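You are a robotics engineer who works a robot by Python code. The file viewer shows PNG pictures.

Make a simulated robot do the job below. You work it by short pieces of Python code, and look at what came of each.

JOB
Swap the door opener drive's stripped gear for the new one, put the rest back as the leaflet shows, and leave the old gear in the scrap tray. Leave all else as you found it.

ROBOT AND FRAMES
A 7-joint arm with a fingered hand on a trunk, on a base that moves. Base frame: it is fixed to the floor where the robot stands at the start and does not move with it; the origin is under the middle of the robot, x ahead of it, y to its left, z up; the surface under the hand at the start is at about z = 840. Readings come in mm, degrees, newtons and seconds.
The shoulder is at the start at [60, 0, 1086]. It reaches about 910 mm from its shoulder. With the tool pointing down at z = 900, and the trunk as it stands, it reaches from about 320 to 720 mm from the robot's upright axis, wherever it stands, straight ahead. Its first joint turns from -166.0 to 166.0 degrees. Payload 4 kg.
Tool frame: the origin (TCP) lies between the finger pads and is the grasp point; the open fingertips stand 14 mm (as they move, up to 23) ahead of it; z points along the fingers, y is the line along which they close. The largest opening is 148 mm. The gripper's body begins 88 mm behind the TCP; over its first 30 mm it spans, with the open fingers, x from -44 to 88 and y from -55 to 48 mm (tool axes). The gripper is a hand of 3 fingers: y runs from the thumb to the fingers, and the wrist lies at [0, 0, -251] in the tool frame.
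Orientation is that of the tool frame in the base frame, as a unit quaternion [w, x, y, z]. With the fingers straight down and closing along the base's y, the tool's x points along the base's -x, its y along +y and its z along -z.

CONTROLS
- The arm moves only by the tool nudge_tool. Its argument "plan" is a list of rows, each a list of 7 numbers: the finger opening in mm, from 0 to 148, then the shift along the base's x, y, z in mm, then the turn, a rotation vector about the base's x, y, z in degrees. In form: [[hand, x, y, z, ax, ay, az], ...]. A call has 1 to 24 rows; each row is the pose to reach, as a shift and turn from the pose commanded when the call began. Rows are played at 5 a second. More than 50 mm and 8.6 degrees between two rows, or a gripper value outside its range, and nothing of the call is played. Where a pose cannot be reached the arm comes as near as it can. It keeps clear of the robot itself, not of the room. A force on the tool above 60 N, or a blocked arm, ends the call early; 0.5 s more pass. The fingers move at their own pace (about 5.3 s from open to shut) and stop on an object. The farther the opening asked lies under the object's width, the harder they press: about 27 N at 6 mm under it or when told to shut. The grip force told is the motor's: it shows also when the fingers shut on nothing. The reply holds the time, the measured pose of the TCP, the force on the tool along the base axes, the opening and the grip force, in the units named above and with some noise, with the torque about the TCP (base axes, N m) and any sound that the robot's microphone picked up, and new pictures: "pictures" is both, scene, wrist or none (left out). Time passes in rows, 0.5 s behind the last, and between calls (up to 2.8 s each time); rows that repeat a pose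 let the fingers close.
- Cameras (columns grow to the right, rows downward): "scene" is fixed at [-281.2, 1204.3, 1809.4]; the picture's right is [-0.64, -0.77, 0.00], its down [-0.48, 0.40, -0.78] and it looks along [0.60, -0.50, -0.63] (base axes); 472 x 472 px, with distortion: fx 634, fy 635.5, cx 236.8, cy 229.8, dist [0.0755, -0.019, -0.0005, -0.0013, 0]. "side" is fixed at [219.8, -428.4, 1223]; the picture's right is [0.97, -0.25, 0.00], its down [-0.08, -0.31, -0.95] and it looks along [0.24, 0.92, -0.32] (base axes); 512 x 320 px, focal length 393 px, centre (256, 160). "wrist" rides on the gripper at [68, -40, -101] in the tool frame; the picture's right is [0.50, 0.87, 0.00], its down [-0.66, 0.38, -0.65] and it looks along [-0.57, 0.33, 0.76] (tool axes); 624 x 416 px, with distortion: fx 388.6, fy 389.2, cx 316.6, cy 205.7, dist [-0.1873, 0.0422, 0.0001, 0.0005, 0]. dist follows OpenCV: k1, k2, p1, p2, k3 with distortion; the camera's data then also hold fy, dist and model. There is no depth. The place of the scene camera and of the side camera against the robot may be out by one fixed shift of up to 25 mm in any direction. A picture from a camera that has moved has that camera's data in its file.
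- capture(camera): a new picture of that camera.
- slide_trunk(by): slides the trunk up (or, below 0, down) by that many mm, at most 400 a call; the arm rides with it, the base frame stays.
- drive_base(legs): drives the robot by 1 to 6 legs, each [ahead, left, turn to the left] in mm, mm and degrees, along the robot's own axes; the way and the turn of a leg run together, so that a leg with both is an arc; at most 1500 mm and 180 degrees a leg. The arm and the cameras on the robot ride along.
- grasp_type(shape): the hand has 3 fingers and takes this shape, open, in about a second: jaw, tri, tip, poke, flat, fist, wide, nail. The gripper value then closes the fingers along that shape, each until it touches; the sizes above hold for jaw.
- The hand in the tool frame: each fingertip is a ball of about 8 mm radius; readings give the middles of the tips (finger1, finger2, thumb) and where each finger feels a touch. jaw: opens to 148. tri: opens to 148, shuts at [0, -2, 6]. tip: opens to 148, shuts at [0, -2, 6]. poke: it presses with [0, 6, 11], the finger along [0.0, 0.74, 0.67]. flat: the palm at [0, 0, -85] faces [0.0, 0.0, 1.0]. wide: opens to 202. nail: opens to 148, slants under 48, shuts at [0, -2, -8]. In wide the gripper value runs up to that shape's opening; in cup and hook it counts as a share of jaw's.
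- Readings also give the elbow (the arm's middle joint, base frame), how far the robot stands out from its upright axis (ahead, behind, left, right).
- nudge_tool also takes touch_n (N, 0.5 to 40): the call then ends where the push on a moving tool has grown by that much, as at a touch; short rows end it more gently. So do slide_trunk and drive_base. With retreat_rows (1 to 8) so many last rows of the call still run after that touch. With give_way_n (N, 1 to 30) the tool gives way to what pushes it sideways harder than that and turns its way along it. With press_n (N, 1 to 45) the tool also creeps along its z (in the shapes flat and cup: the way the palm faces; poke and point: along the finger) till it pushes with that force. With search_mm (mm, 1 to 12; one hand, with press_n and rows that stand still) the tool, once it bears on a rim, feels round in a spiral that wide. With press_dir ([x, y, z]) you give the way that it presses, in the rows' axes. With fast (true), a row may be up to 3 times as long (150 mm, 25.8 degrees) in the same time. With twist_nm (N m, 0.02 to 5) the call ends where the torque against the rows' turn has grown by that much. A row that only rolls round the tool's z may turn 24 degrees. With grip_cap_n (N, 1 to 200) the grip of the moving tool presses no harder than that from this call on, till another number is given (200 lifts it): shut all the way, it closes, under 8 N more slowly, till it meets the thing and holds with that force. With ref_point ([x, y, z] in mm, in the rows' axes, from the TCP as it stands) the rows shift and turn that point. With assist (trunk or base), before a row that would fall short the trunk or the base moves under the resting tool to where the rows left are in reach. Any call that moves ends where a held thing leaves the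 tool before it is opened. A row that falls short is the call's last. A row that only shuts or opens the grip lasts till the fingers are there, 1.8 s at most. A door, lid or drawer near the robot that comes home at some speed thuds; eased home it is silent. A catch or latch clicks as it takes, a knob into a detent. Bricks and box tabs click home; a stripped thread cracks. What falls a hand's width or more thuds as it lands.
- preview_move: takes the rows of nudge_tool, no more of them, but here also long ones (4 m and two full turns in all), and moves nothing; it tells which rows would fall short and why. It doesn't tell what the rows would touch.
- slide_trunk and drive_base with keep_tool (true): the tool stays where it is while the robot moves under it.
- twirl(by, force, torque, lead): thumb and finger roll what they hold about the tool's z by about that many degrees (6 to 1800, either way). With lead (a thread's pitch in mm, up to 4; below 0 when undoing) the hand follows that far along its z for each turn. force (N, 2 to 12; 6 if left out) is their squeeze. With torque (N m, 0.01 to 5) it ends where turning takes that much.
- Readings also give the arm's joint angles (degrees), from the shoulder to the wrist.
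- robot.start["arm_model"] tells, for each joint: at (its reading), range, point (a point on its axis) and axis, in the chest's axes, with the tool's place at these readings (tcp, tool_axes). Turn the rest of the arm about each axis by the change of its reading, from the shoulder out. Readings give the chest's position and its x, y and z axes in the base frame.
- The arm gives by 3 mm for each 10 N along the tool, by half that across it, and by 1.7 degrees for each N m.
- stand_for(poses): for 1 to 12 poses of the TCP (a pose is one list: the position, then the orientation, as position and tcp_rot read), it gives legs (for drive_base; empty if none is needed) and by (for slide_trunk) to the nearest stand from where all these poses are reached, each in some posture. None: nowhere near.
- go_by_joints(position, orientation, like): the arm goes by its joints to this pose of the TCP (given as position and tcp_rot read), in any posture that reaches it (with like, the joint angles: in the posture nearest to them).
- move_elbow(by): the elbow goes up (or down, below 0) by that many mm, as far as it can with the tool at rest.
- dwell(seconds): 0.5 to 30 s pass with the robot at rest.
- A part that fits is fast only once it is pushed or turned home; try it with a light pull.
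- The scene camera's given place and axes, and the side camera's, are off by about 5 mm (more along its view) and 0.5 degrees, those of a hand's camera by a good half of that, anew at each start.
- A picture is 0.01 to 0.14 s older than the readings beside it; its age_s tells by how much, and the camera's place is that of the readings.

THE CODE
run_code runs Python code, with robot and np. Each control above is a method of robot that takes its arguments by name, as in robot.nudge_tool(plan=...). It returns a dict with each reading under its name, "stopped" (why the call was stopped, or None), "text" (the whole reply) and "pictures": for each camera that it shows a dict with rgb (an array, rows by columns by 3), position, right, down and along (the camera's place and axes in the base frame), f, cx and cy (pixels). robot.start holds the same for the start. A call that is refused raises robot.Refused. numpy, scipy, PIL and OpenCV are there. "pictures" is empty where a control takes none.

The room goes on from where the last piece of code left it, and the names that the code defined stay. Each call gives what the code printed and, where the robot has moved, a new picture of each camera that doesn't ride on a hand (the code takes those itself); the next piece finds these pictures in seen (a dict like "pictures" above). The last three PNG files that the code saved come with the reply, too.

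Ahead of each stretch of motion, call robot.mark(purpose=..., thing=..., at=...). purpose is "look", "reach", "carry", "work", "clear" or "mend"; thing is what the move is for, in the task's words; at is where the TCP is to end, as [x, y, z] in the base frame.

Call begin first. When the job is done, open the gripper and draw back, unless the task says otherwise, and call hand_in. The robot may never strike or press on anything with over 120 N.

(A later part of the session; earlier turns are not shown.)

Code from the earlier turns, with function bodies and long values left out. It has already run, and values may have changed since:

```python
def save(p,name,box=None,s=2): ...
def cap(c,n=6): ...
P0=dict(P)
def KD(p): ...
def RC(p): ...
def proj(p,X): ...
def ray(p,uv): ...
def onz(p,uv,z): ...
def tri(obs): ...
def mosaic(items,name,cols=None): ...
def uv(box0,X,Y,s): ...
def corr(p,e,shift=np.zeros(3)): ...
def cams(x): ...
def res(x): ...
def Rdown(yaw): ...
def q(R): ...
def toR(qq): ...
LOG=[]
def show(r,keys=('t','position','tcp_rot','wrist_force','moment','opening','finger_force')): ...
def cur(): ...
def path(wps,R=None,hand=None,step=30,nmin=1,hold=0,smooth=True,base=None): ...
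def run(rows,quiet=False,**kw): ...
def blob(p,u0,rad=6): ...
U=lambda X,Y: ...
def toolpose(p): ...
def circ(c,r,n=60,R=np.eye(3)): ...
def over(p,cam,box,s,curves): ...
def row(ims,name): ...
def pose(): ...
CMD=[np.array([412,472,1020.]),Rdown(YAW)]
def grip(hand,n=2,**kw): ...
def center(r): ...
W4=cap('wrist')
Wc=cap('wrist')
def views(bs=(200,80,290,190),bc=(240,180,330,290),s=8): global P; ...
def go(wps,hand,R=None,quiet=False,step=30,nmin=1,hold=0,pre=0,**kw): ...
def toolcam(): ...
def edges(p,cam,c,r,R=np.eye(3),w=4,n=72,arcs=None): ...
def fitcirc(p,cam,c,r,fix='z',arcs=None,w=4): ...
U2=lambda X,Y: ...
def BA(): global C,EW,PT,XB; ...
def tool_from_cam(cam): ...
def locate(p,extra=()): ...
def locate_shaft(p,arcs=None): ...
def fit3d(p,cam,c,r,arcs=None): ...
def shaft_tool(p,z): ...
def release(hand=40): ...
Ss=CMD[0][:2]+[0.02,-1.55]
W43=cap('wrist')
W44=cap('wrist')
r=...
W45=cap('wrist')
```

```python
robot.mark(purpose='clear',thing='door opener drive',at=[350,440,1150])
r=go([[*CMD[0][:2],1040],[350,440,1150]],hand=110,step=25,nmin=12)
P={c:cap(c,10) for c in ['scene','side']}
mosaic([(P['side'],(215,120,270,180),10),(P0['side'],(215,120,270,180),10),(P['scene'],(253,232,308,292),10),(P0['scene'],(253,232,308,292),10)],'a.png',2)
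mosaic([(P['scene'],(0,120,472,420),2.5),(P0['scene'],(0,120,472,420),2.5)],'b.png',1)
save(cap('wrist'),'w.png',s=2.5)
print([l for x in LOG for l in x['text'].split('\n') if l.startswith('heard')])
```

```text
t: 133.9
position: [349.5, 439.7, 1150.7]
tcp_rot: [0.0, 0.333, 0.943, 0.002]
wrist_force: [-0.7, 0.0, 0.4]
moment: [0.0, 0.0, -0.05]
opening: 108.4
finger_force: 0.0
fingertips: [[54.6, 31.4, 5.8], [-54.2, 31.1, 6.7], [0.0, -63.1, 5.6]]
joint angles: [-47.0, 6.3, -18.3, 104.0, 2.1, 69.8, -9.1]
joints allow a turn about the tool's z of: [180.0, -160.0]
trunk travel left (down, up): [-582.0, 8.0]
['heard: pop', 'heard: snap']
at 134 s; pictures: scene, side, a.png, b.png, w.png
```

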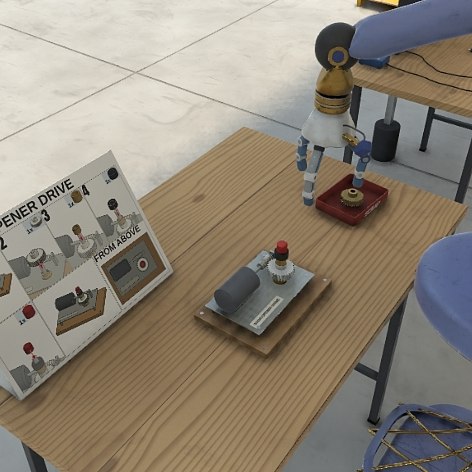

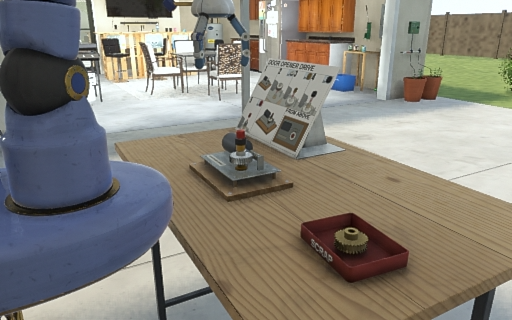

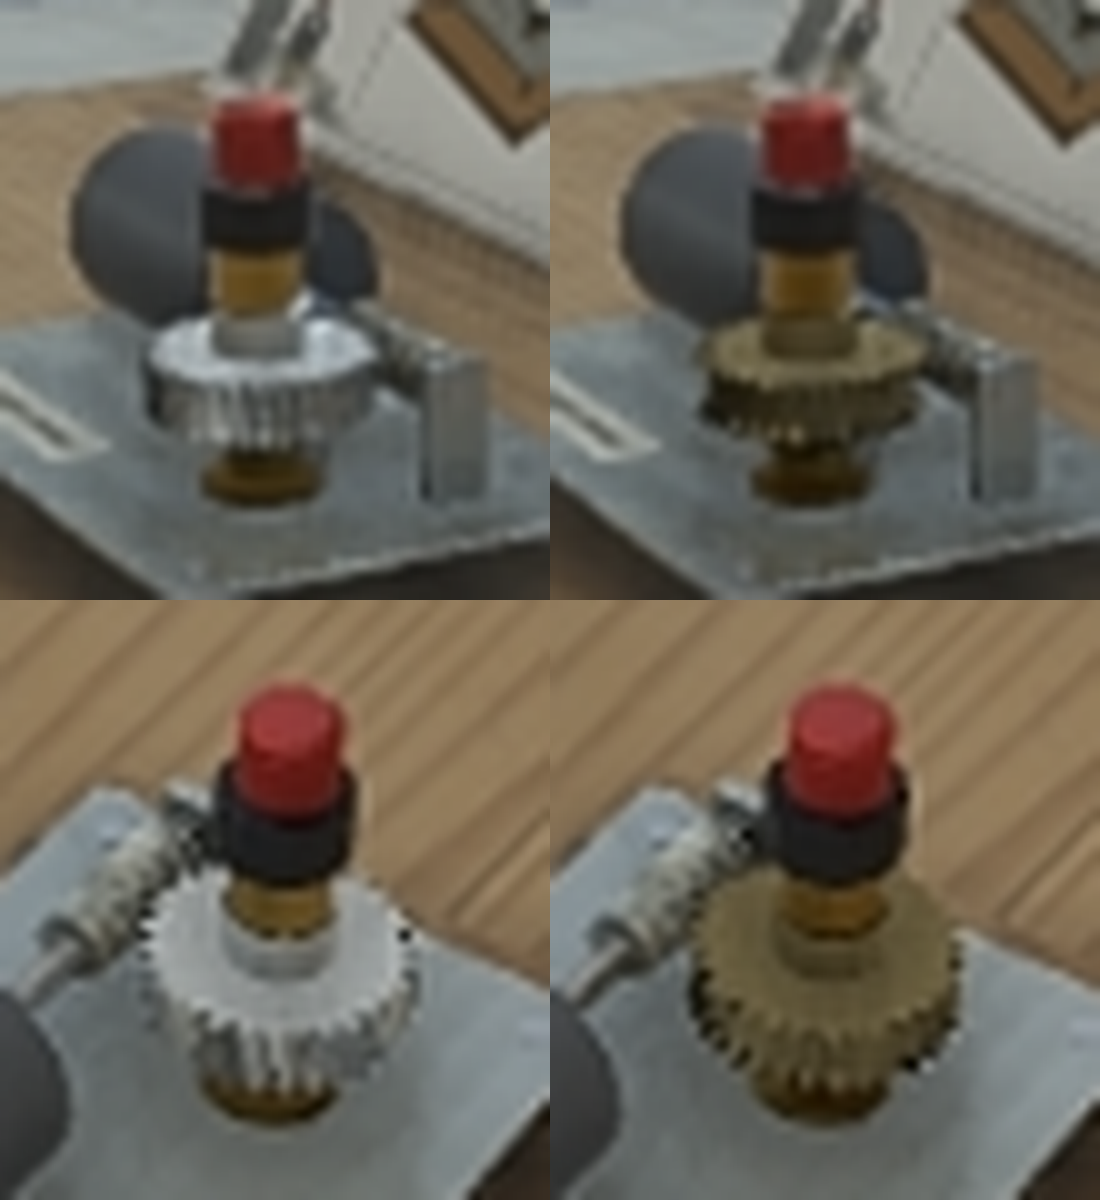

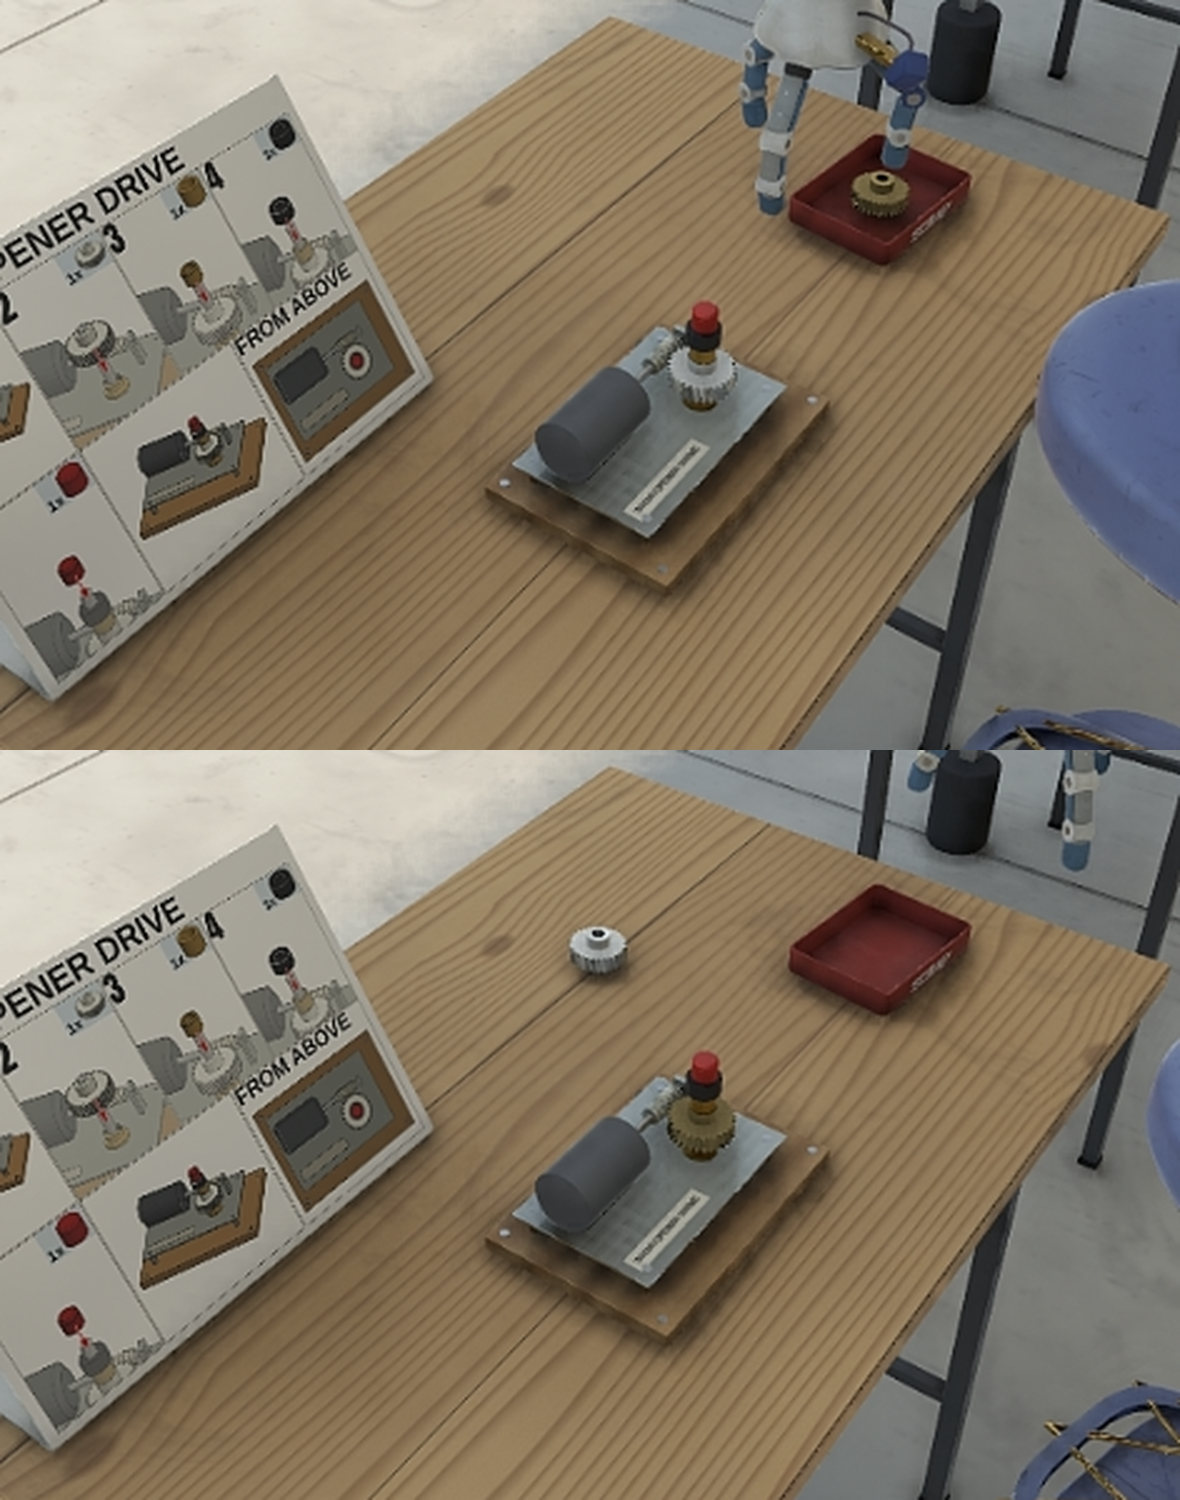

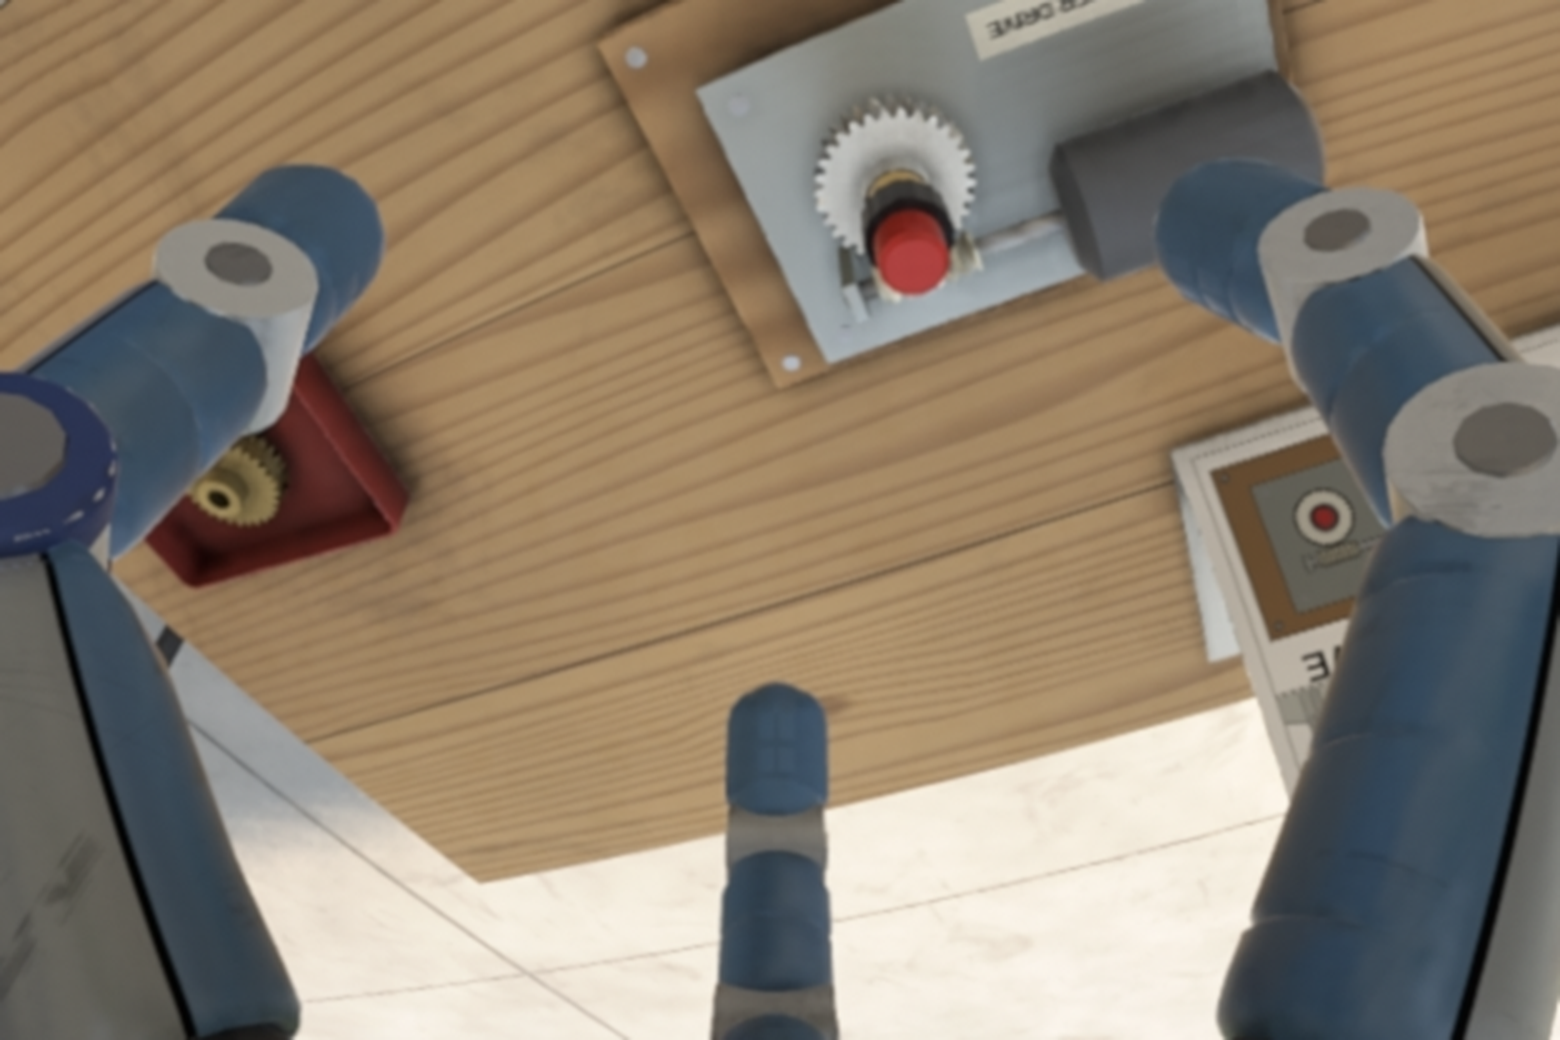

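Request:
hand_in()

```text
Handed in.
```

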